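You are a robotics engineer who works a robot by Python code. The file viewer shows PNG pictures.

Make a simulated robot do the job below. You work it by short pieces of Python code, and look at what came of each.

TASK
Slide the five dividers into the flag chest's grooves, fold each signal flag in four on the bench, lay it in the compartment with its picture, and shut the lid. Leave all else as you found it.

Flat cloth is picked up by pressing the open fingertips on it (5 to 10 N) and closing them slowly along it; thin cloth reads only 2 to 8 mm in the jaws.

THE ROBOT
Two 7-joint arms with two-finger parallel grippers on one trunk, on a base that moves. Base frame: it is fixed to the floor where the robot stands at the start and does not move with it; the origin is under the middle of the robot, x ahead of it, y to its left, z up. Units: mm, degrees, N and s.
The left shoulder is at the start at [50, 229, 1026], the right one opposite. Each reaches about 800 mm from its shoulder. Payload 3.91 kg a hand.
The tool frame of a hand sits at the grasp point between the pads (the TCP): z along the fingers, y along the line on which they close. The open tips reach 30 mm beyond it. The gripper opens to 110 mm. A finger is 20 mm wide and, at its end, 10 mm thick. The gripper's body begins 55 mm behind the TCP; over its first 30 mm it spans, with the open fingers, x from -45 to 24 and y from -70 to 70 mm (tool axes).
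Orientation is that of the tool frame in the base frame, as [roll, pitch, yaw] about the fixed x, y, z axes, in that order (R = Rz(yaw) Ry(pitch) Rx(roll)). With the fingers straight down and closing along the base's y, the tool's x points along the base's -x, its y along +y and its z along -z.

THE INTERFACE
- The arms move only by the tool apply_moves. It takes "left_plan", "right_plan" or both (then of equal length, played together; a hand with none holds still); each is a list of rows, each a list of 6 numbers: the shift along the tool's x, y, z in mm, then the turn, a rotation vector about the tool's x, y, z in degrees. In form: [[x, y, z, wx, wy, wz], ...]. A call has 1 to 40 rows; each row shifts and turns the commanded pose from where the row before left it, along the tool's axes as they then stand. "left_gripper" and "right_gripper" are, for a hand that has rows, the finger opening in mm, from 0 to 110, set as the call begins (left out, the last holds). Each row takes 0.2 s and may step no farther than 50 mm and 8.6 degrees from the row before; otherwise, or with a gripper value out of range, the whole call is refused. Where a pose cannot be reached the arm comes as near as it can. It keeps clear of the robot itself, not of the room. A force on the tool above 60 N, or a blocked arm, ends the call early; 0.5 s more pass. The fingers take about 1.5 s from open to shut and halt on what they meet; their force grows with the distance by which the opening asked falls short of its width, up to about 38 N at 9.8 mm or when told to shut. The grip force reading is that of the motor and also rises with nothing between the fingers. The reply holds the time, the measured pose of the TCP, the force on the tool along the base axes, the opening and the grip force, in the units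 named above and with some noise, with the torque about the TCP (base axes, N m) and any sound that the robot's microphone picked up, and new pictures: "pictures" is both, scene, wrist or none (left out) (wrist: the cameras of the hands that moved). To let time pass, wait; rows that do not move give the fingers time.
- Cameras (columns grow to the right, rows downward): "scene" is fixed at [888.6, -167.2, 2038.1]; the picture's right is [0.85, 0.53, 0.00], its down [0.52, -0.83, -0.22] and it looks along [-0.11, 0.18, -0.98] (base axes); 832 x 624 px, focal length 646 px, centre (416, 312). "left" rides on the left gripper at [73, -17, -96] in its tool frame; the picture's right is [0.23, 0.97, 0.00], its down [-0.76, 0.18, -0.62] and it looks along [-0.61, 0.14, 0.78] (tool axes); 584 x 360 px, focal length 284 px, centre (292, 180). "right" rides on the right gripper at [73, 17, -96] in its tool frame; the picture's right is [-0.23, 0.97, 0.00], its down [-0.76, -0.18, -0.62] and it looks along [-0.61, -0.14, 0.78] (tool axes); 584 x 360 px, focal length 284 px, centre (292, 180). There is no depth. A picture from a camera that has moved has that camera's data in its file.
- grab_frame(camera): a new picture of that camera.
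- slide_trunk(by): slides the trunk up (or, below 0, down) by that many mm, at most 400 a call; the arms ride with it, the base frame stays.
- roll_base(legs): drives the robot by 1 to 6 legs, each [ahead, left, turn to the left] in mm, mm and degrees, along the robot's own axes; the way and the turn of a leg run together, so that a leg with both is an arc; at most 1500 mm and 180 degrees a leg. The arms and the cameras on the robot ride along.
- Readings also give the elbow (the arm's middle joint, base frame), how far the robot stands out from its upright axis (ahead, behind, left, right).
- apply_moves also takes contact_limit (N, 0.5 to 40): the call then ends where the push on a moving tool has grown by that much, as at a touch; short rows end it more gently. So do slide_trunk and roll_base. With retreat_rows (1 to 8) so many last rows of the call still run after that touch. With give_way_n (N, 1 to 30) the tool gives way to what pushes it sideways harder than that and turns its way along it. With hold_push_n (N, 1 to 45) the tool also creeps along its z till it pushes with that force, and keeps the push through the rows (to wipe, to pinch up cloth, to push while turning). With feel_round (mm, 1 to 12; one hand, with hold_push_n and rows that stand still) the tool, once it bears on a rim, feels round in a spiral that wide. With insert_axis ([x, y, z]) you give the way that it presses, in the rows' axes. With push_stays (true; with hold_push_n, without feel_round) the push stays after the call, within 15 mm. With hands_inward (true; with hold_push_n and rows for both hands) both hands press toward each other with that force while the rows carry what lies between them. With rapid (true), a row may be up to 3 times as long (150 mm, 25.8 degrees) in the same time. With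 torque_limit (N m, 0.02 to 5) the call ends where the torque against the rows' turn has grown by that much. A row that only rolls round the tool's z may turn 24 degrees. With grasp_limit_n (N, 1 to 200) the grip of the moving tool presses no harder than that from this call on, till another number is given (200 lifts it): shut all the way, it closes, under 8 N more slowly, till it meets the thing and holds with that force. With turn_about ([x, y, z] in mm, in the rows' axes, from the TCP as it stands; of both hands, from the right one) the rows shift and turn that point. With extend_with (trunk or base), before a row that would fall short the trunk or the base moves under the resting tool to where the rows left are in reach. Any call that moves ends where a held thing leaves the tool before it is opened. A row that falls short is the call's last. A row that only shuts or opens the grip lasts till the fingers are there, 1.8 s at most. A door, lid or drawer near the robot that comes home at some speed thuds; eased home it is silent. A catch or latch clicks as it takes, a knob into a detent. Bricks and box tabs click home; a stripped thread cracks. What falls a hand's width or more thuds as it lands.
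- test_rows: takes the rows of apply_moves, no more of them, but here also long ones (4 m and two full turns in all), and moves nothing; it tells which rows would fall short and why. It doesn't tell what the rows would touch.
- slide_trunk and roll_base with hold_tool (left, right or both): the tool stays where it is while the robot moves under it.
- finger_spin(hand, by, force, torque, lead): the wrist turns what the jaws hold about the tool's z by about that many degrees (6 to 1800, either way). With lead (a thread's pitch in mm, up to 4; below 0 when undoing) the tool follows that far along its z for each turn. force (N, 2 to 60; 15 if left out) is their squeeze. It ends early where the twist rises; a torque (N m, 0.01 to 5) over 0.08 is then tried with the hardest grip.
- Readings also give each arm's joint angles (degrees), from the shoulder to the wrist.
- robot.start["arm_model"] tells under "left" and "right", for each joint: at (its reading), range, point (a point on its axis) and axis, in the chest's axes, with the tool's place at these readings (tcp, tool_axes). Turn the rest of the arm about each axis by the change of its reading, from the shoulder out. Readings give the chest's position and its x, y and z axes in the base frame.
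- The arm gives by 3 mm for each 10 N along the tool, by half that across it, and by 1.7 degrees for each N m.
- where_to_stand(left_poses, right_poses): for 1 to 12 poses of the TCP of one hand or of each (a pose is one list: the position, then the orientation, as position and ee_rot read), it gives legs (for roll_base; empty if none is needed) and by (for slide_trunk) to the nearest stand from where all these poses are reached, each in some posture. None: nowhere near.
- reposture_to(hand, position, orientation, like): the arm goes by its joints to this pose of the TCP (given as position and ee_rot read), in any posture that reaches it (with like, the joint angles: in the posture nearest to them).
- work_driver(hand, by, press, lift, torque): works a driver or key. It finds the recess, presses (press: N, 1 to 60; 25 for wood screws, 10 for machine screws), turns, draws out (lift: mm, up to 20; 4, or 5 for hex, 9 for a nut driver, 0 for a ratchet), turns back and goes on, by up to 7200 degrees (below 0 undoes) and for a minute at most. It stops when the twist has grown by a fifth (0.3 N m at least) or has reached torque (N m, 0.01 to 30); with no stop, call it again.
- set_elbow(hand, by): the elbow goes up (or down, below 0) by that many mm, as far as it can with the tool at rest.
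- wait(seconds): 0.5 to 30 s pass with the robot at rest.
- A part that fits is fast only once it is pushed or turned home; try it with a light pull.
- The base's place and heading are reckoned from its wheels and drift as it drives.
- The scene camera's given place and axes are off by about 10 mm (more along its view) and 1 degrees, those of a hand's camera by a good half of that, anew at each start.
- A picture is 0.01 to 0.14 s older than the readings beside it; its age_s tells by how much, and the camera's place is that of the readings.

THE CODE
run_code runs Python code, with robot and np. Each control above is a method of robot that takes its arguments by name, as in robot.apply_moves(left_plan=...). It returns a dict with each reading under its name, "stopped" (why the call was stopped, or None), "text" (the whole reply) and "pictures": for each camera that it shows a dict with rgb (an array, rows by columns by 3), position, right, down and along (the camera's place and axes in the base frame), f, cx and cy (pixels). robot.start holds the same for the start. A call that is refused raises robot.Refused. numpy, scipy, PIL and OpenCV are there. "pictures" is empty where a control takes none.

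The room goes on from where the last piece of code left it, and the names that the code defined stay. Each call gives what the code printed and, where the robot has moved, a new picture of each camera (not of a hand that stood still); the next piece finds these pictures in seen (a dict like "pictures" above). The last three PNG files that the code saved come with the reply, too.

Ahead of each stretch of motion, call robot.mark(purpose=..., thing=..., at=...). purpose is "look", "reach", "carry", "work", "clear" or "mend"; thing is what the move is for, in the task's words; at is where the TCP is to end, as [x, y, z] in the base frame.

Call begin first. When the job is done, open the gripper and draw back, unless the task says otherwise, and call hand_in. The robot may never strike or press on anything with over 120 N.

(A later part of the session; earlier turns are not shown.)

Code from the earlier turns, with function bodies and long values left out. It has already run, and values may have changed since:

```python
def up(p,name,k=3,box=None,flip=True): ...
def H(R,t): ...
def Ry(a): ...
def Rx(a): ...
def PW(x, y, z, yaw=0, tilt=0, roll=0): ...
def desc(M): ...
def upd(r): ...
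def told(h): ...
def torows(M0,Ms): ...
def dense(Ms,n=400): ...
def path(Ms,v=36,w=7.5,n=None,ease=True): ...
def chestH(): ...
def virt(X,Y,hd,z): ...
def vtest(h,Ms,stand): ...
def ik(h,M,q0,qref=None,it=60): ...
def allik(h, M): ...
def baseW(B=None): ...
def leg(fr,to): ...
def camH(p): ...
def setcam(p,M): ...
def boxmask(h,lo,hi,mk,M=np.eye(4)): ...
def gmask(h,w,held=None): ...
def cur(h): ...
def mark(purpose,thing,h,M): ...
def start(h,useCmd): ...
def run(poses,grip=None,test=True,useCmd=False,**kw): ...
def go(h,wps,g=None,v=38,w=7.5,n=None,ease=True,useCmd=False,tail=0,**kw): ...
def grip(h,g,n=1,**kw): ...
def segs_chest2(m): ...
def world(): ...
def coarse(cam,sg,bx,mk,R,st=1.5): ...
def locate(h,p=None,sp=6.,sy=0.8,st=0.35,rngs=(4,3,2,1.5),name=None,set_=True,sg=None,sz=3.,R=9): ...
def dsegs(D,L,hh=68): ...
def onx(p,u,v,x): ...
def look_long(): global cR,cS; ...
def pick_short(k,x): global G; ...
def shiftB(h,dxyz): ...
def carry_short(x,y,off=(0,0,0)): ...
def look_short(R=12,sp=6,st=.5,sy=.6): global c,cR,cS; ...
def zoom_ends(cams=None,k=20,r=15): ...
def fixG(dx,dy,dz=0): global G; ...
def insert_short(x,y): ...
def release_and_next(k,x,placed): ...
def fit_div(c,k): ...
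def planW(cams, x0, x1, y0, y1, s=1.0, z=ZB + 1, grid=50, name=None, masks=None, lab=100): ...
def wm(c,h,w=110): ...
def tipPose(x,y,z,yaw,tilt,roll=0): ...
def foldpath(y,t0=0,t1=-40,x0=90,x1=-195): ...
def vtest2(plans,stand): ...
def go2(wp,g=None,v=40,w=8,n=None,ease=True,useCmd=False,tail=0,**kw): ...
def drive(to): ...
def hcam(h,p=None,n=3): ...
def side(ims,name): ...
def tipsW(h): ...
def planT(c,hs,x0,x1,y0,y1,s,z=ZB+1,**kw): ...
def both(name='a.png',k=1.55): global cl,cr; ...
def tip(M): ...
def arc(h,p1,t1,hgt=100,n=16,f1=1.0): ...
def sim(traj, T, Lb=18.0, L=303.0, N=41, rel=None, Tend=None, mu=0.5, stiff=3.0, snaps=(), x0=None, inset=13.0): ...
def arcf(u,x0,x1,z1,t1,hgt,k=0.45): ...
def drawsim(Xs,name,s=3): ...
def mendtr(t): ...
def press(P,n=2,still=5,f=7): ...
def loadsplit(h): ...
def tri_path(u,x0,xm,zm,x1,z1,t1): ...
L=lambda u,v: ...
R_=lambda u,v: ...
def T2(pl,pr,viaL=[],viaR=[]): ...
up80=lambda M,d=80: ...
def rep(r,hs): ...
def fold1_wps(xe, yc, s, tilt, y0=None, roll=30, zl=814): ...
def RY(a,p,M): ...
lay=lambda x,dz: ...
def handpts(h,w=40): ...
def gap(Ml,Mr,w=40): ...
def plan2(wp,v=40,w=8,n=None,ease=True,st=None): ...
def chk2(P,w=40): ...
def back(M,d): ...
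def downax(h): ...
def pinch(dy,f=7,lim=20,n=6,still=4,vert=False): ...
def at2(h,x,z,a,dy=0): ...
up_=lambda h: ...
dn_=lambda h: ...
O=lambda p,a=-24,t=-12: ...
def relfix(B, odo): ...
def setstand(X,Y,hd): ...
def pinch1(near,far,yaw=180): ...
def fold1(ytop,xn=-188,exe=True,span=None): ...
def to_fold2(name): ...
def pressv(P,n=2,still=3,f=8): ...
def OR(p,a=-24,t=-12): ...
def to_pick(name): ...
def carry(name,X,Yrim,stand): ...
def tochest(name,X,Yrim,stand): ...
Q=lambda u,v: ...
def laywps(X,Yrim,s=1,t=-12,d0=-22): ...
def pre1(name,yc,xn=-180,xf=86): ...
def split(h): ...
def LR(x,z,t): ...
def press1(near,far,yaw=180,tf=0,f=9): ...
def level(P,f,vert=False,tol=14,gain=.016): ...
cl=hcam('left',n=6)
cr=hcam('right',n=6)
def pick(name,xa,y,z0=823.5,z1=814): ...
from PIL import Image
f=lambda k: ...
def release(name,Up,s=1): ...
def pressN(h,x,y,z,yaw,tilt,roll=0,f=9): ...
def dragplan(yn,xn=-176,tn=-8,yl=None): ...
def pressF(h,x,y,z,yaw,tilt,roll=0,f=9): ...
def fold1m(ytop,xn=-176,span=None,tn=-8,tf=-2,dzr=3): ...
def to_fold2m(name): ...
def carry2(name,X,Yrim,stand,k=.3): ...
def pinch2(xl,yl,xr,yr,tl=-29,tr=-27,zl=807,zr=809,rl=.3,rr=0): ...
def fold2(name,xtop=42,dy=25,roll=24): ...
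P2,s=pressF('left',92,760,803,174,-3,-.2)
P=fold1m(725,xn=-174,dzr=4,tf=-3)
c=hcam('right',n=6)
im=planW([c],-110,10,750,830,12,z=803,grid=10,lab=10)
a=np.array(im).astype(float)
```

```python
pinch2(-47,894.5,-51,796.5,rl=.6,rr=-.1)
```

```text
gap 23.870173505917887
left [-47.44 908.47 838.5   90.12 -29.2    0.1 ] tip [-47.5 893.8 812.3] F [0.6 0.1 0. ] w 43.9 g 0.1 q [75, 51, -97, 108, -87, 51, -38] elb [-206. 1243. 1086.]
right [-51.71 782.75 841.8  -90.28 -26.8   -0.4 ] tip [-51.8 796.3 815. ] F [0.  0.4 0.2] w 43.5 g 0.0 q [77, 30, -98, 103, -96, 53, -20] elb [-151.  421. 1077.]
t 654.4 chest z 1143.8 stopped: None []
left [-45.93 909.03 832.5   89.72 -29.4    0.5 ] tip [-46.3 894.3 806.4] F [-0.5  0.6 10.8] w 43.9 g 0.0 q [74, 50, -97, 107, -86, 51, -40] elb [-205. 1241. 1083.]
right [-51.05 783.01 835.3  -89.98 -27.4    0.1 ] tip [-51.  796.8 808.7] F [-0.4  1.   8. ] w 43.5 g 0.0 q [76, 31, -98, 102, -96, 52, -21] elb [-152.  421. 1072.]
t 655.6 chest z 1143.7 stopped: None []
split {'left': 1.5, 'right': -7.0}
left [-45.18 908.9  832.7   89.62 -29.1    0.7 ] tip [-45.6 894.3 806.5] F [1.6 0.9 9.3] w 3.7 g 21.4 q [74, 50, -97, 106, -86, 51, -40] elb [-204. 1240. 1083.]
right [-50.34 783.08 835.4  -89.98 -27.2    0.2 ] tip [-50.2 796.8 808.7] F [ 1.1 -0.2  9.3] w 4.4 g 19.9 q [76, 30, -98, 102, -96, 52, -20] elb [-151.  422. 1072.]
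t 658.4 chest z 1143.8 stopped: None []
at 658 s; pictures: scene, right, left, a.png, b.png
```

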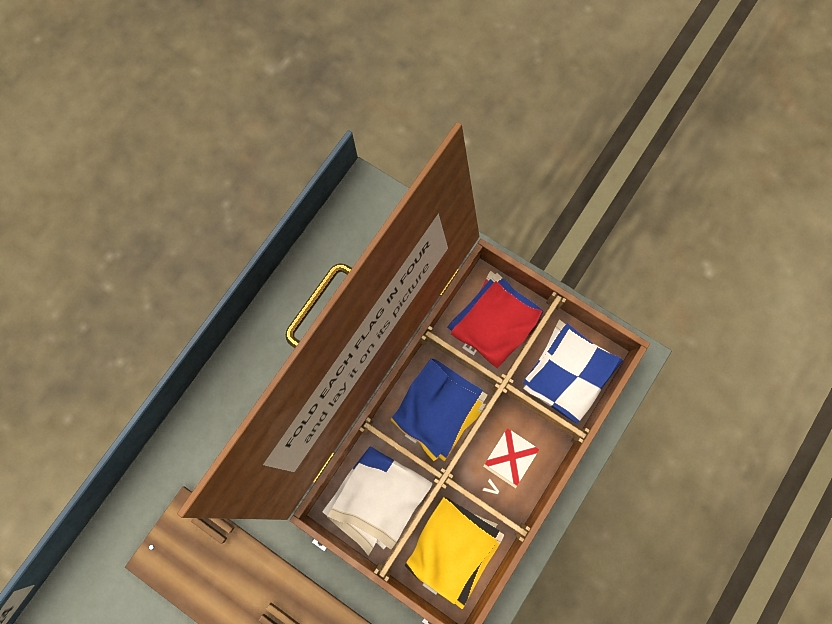

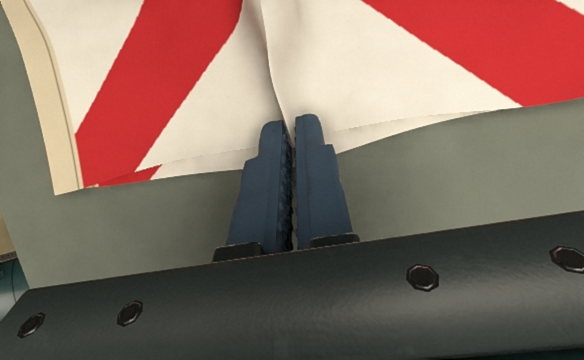

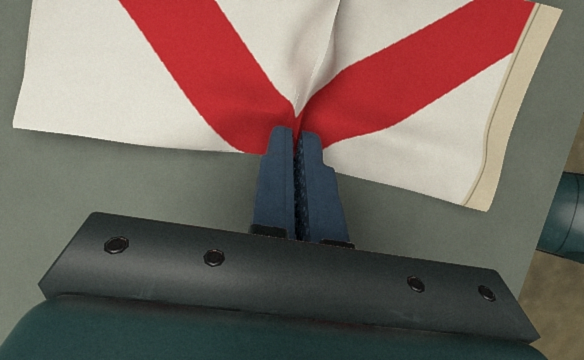

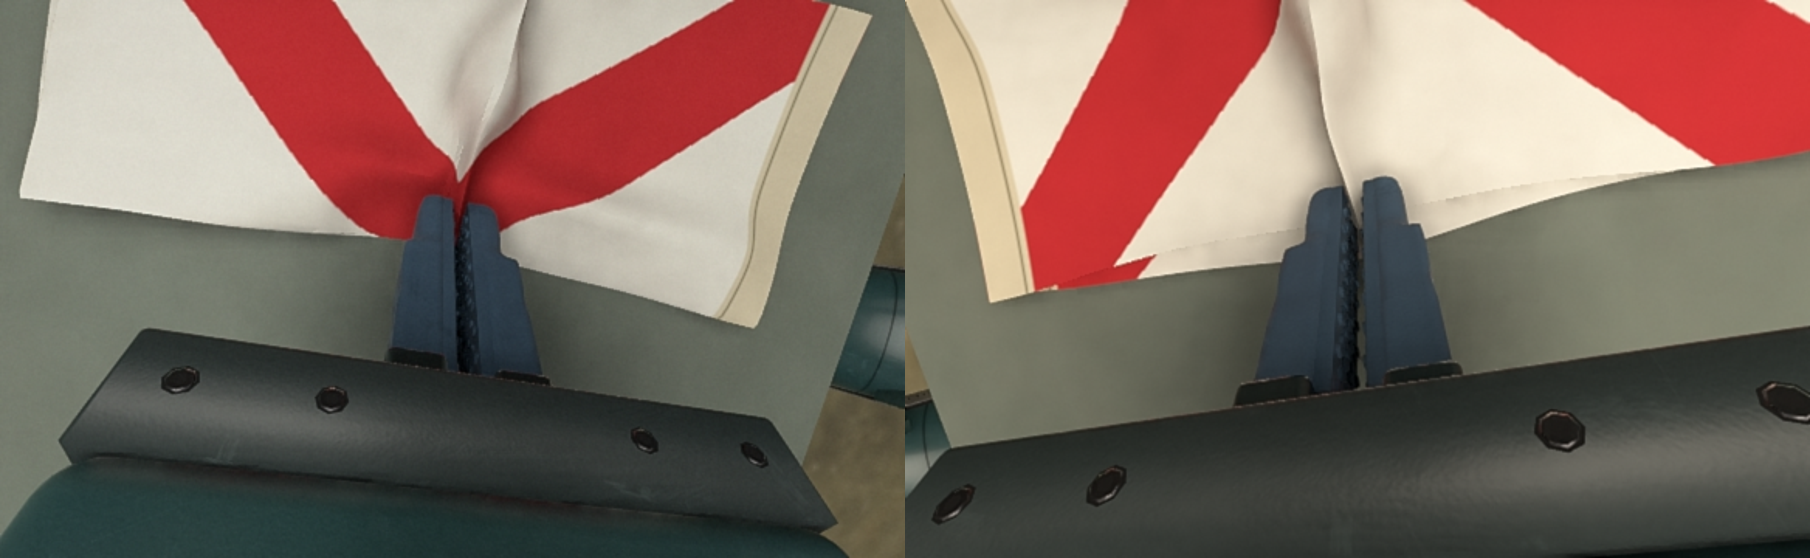

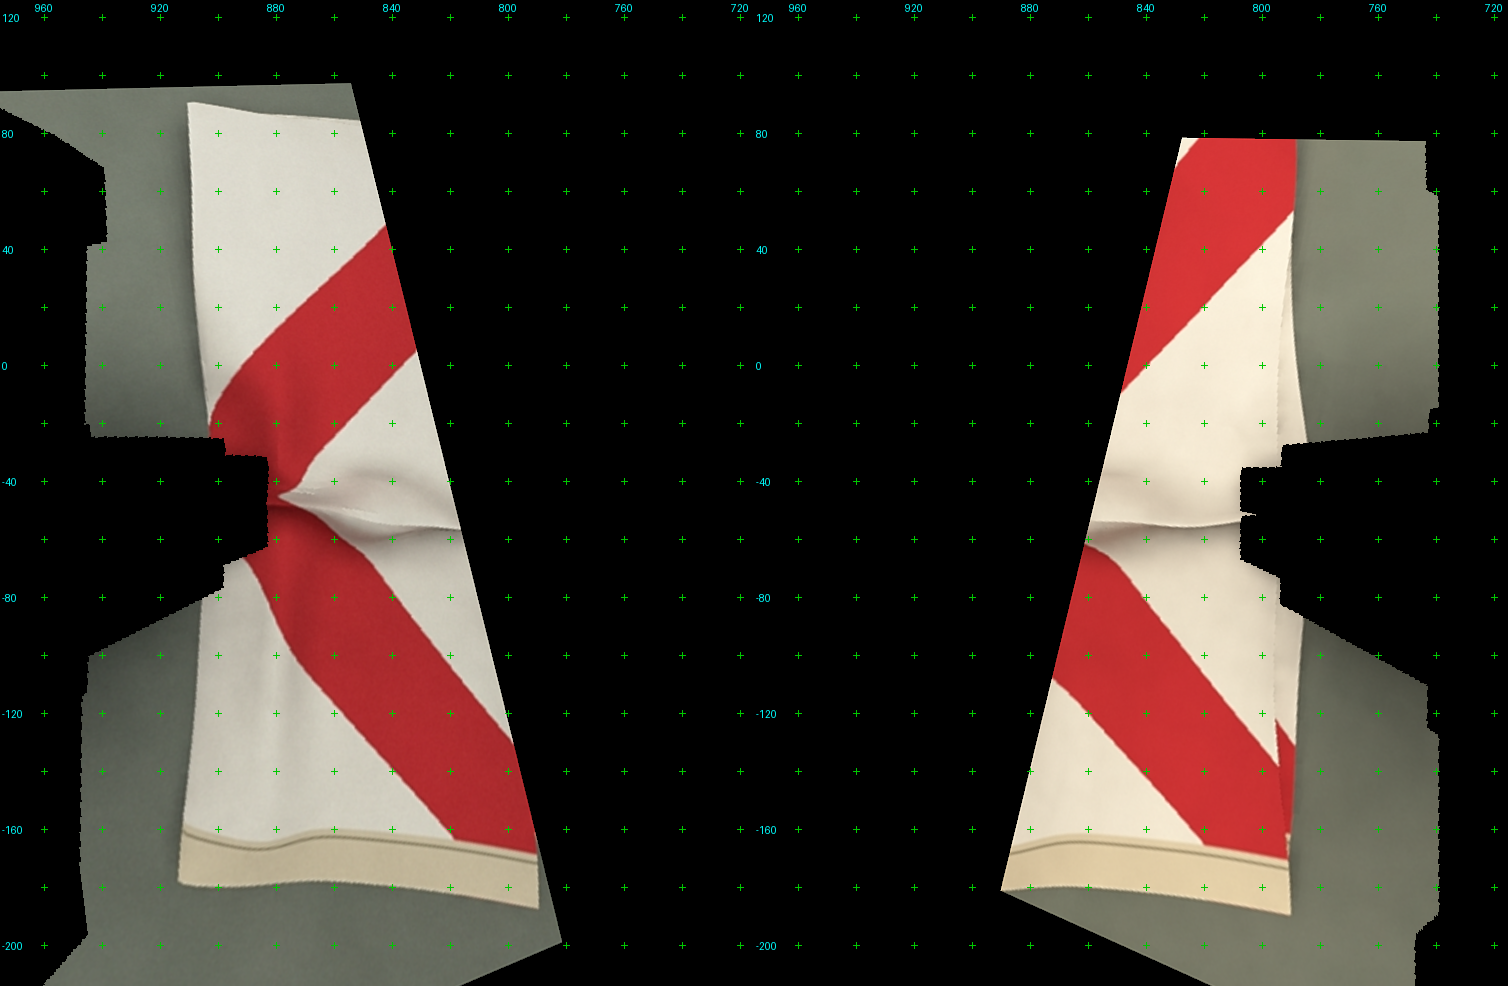

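```python
def fold2(name,xtop=42,dy=25,roll=24):
    M0={h:cur(h) for h in ('left','right')};T0={h:tip(M0[h]) for h in M0}
    def at2(h,x,z,a,d):
        M=M0[h].copy();M[:3,3]-=T0[h]
        return H(Ry(a),[x,T0[h][1]+d+(1.5 if h=='left' else -1.5),z+(T0[h][2]-807)])@M
    x0=T0['left'][0];f=lambda k:x0+k*(xtop-x0)
    U={h:[at2(h,f(.1),850,-1,.15*dy),at2(h,f(.55),920,-8,.6*dy),at2(h,xtop,956,-16,dy)] for h in M0}
    D={h:[at2(h,xtop-68,930,-20,dy),at2(h,xtop-140,872,-23,dy),at2(h,xtop-200,816,-roll,dy)] for h in M0}
    A=plan2(U,v=27);B=plan2(D,v=27,st={h:U[h][-1] for h in U})
    P={h:A[h]+[A[h][-1]]+B[h] for h in A}
    mark('work',name,'left',P['left'][-1])
    run(P);both('a.png')
    y=(tip(cur('left'))[1]+tip(cur('right'))[1])/2
    side([planW([c],-200,80,y-115,y+115,3,z=806,grid=20,lab=40) for c in (cl,cr)],'b.png')
fold2('signal flag V',xtop=76,dy=-30)
```

```text
left [-135.79  880.19  835.6    77.22  -26.2   -26.2 ] tip [-125.5  865.7  811.4] F [ 1.3 -2.6  2.2] w 3.7 g 20.0 q [63, 56, -100, 136, -148, 49, -1] elb [-243. 1262. 1056.]
right [-135.82  751.38  839.    -78.08  -24.8    26.7 ] tip [-125.   765.2  814.7] F [0.4 2.6 2.6] w 4.4 g 19.7 q [67, 42, -103, 133, -150, 57, 9] elb [-199.  368. 1045.]
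t 663.2 chest z 1145.4 stopped: None []
at 663 s; pictures: scene, right, left, a.png, b.png
```

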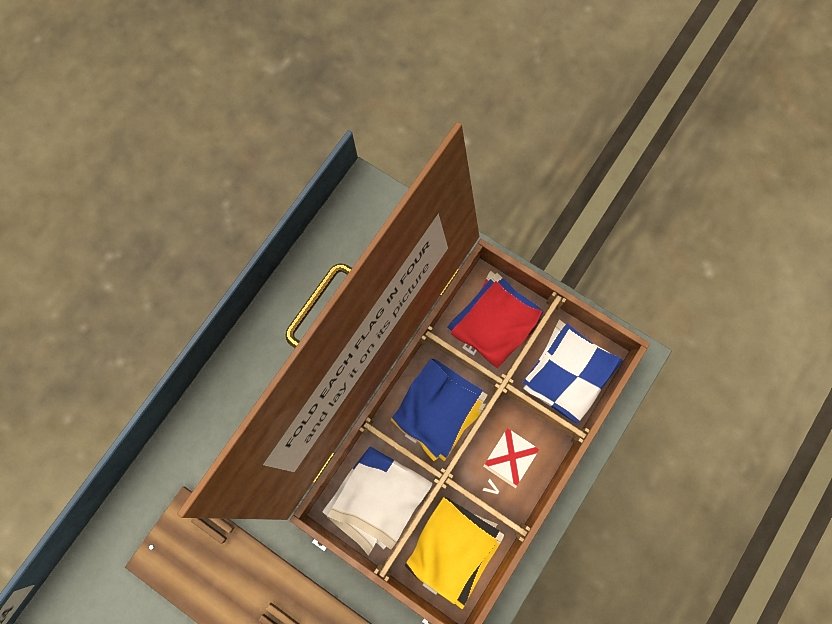

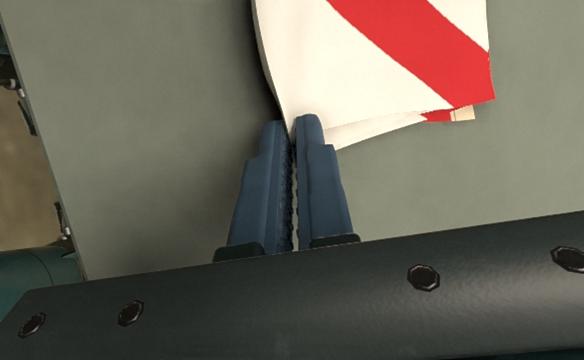

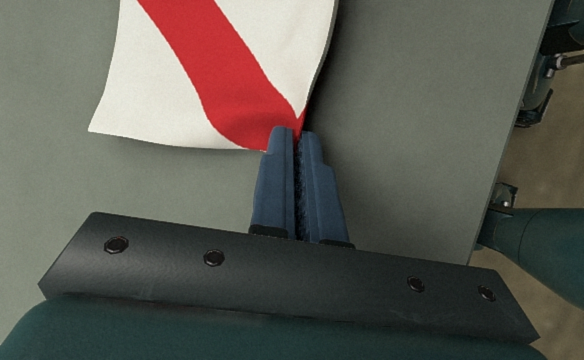

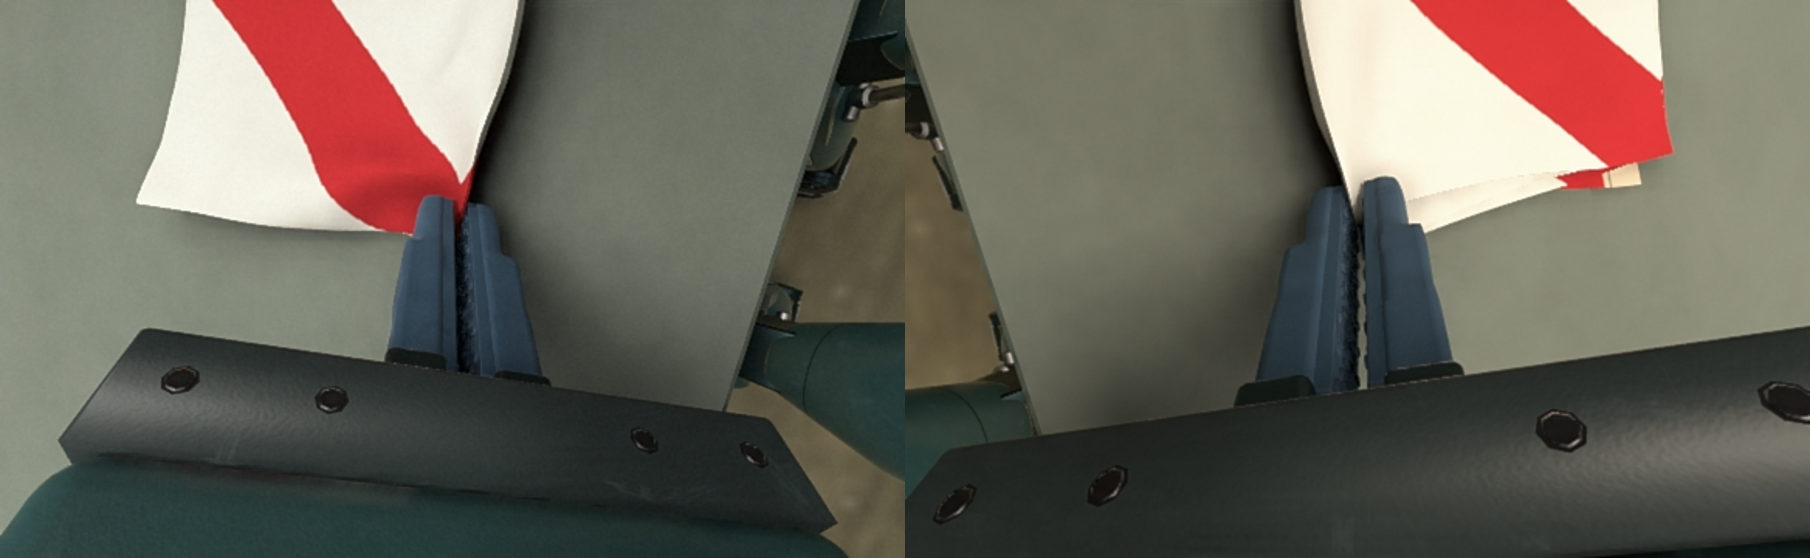

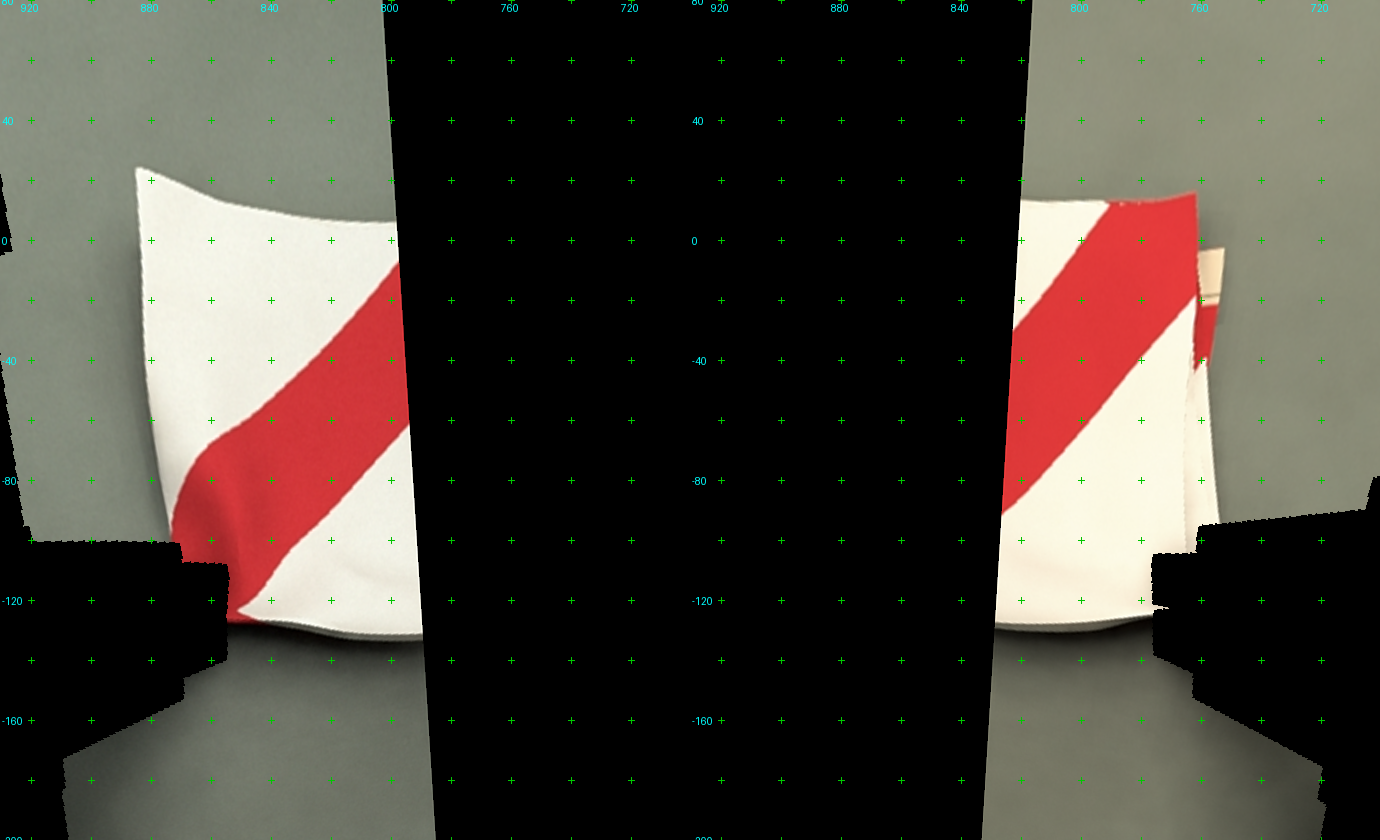

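```python
to_pick('signal flag V')
```

```text
left [-145.82  890.34  865.     77.42  -25.9   -25.8 ] tip [-135.6  876.   840.7] F [ 1.1  0.3 -0.4] w 35.7 g 0.0 q [67, 60, -100, 141, -143, 51, -2] elb [-251. 1274. 1075.]
right [-145.31  742.02  868.2   -78.08  -24.8    26.7 ] tip [-134.4  755.8  843.9] F [0.1 0.2 0.4] w 36.4 g 0.0 q [71, 45, -102, 138, -147, 60, 9] elb [-201.  357. 1064.]
t 664.4 chest z 1144.9 stopped: None []
Traceback (most recent call last):
  File "code229", line 2, in <module>
    to_pick('signal flag V')
    ~~~~~~~^^^^^^^^^^^^^^^^^
  File "code125", line 13, in to_pick
    run(P2,{'left':40,'right':60},useCmd=True)
    ~~~^^^^^^^^^^^^^^^^^^^^^^^^^^^^^^^^^^^^^^^
  File "code25", line 17, in run
    if 'every row is in reach' not in t['text']: raise RuntimeError(t['text'])
                                                 ^^^^^^^^^^^^^^^^^^^^^^^^^^^^^
RuntimeError: left hand would fall short: row 2 (row 2: joint 4 at its end (1 is at the shoulder); short by 9.0 mm and 1.0 degrees; another posture of the arm reaches the last pose; with extend_with the robot looks for a place from which the rows are in reach)
at 664 s; pictures: scene, right, left
```

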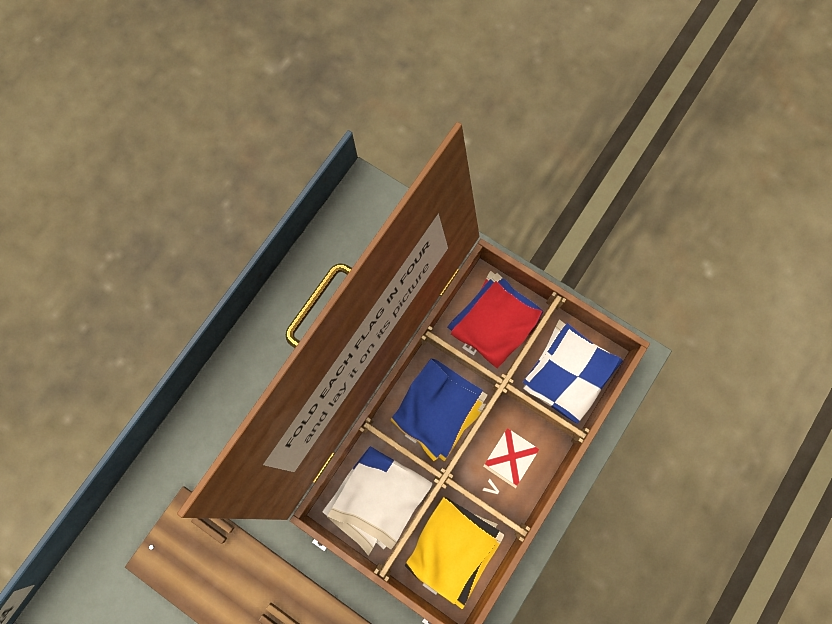

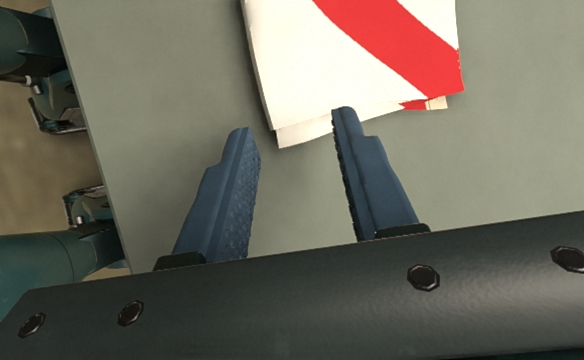

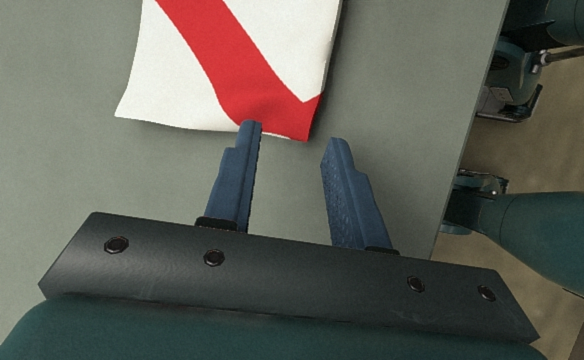

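```python
x=-125.3;y=815.5
Rp=OR([x-12,y-3,868],-22);Lp=PW(x+25,y+235,980,170,-12,32)
P2=plan2({'right':[OR([x-14,y-54,866],-24,-27),OR([x-13,y-38,870],-23,-21),Rp],'left':[RY(-15,[x+20,y+105,885],tipPose(0,0,0,98,-25)),PW(x+28,y+188,950,132,-19,18),Lp]},v=38,w=8.4)
chk2(P2,50)
g=min(gap(a,b,50) for a,b in zip(P2['left'],P2['right']));assert g>15,g
mark('reach','signal flag V','right',Rp)
run(P2,{'left':40,'right':60})
both('a.png')
side([planW([c],x-60,x+180,y-120,y+120,2.8,z=806,grid=20,lab=40) for c in (cl,cr)],'b.png')
```

```text
gaps [57, 78, 103, 123, 140, 139, 139, 138, 138, 140, 142, 142, 138]
every row is in reach
right [-148.98  806.53  894.9   -85.68  -10.9    22.3 ] tip [-138.   812.6  867.6] F [-0.   0.1  0.5] w 60.2 g 0.1 q [77, 18, -97, 130, -131, 87, 20] elb [-127.  482. 1074.]
left [-100.04 1050.54  980.    170.12  -12.     32.2 ] tip [ -97.6 1033.9  955.2] F [ 0.6 -0.1 -0.2] w 39.4 g 0.1 q [87, 86, -88, 123, -66, 65, 19] elb [-364. 1324. 1143.]
t 667.4 chest z 1144.9 stopped: None []
at 667 s; pictures: scene, right, left, a.png, b.png
```

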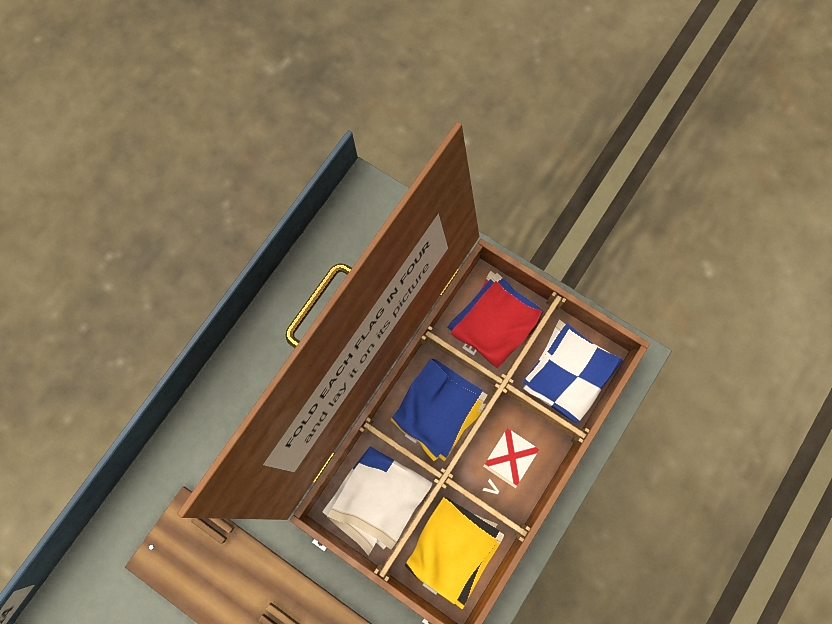

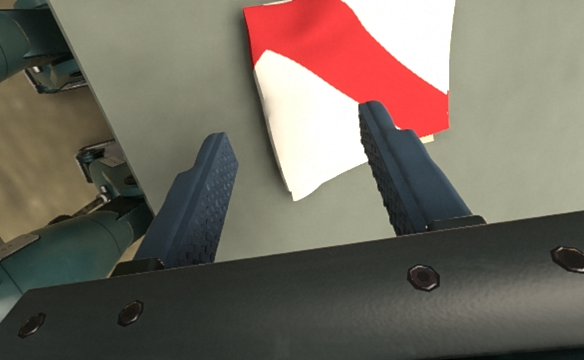

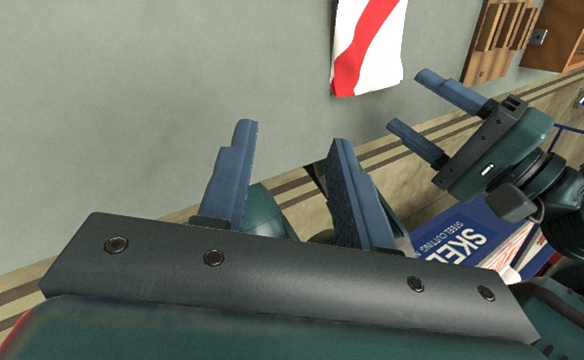

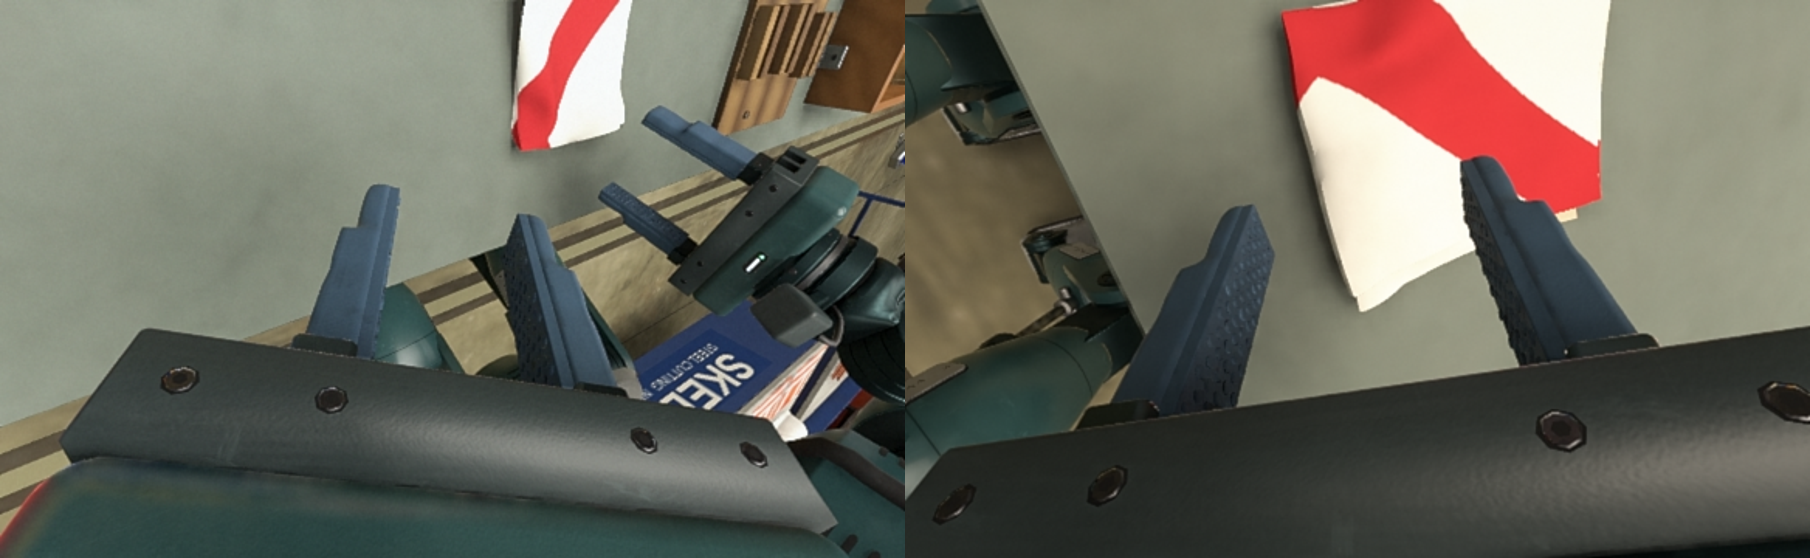

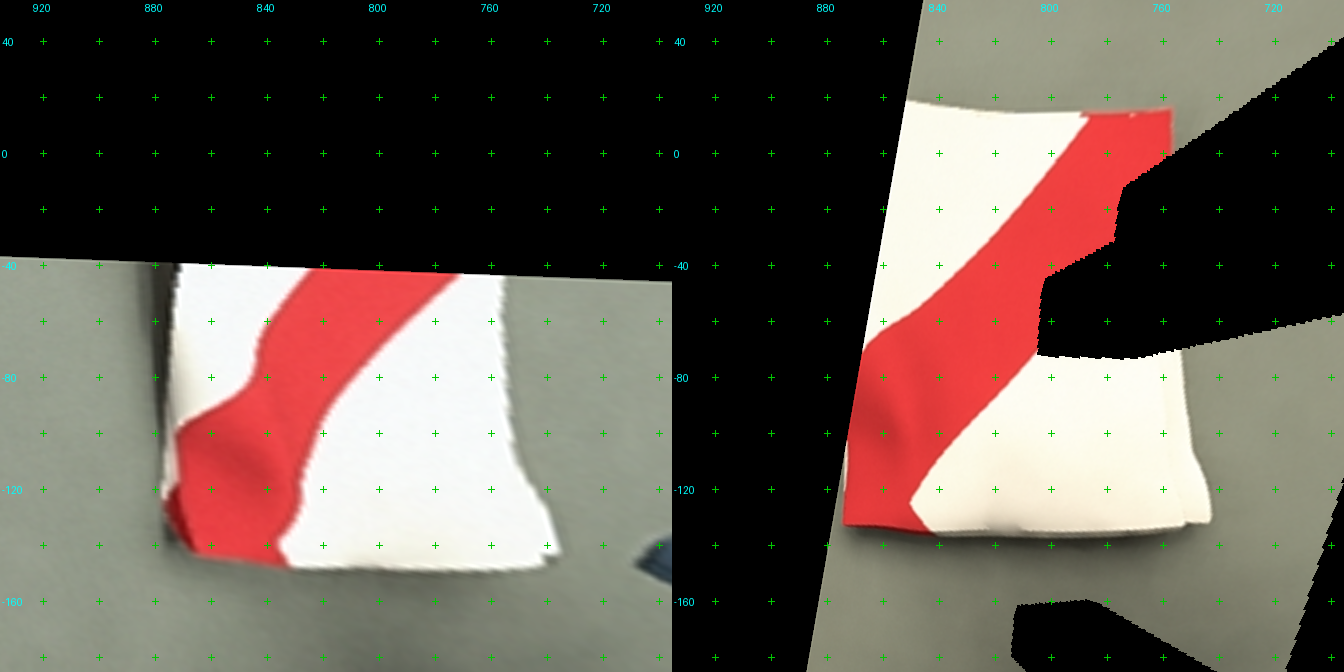

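```python
pick('signal flag V',-140,811,z0=823,z1=812.3)
c=hcam('right',n=4);up(c,'b.png',k=6,box=(200,0,420,200),flip=False)
```

```text
right [-132.19  804.68  849.3   -84.98  -10.9    24.4 ] tip [-120.3  810.9  822.5] F [-0.1 -0.2  0.4] w 60.2 g 0.0 q [74, 20, -103, 125, -140, 81, 19] elb [-133.  476. 1056.]
t 668.5 chest z 1144.0 stopped: None []
right [-120.01  804.91  838.9   -84.88  -11.     24.8 ] tip [-107.9  811.2  812.2] F [-0.  -0.3  1.9] w 3.7 g 13.7 q [73, 20, -103, 122, -141, 78, 17] elb [-135.  474. 1053.]
t 671.0 chest z 1144.0 stopped: None []
at 671 s; pictures: scene, right, a.png, b.png
```

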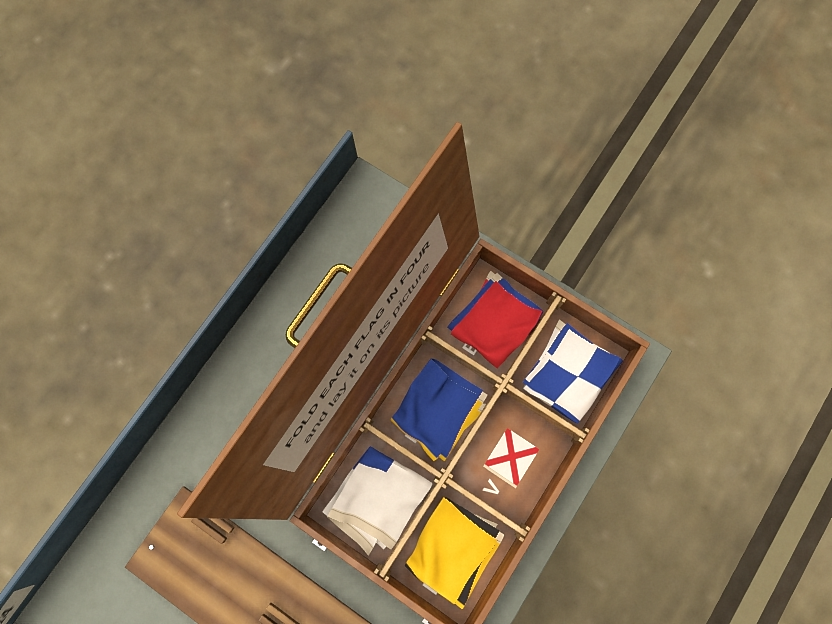

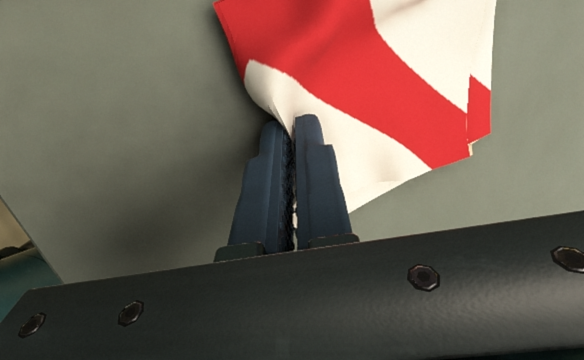

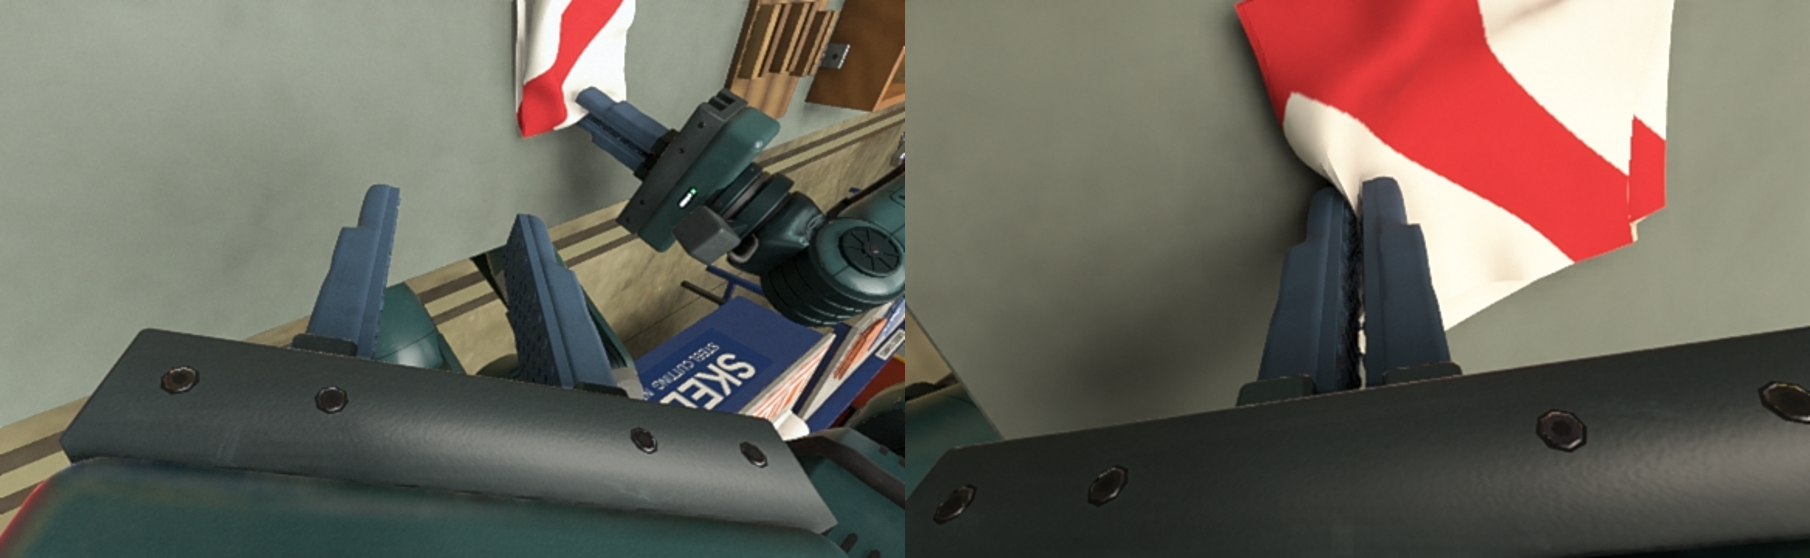

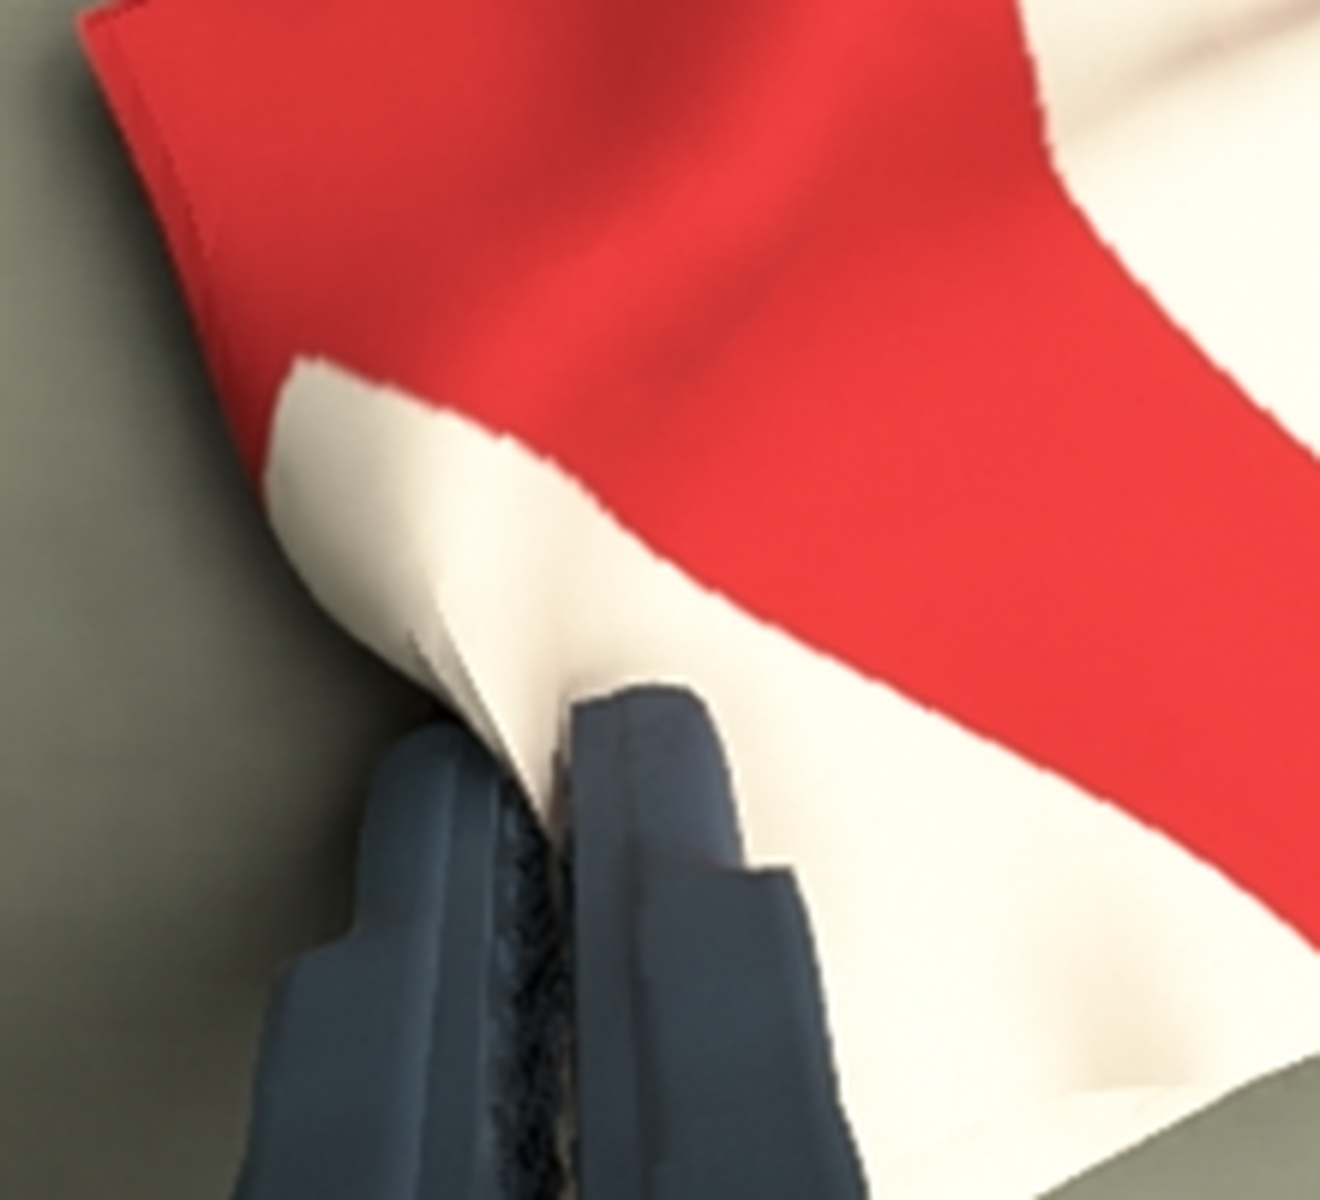

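```python
t=tip(cur('right'))
Up=tipPose(t[0]+8,t[1]-28,972,250,-12,3)
mark('carry','signal flag V','right',Up)
go('right',[OR([t[0]+6,t[1]-5,875],-17),Up],v=32,w=8.3)
both('a.png')
c=hcam('left',n=6)
im=Image.fromarray(c['rgb']).crop((300,0,584,200)).resize((1420,1000),Image.LANCZOS)
a=np.array(im).astype(float)/255;Image.fromarray(np.uint8(a**1.2*255)).save('b.png')
```

```text
right [-103.16  777.78 1001.7  -110.18  -12.      3.  ] tip [-99.5 783.1 972.4] F [0.  0.4 0.2] w 3.1 g 19.7 q [88, 25, -80, 119, -94, 89, 23] elb [-130.  447. 1139.]
t 673.0 chest z 1144.4 stopped: None []
at 674 s; pictures: scene, right, a.png, b.png
```

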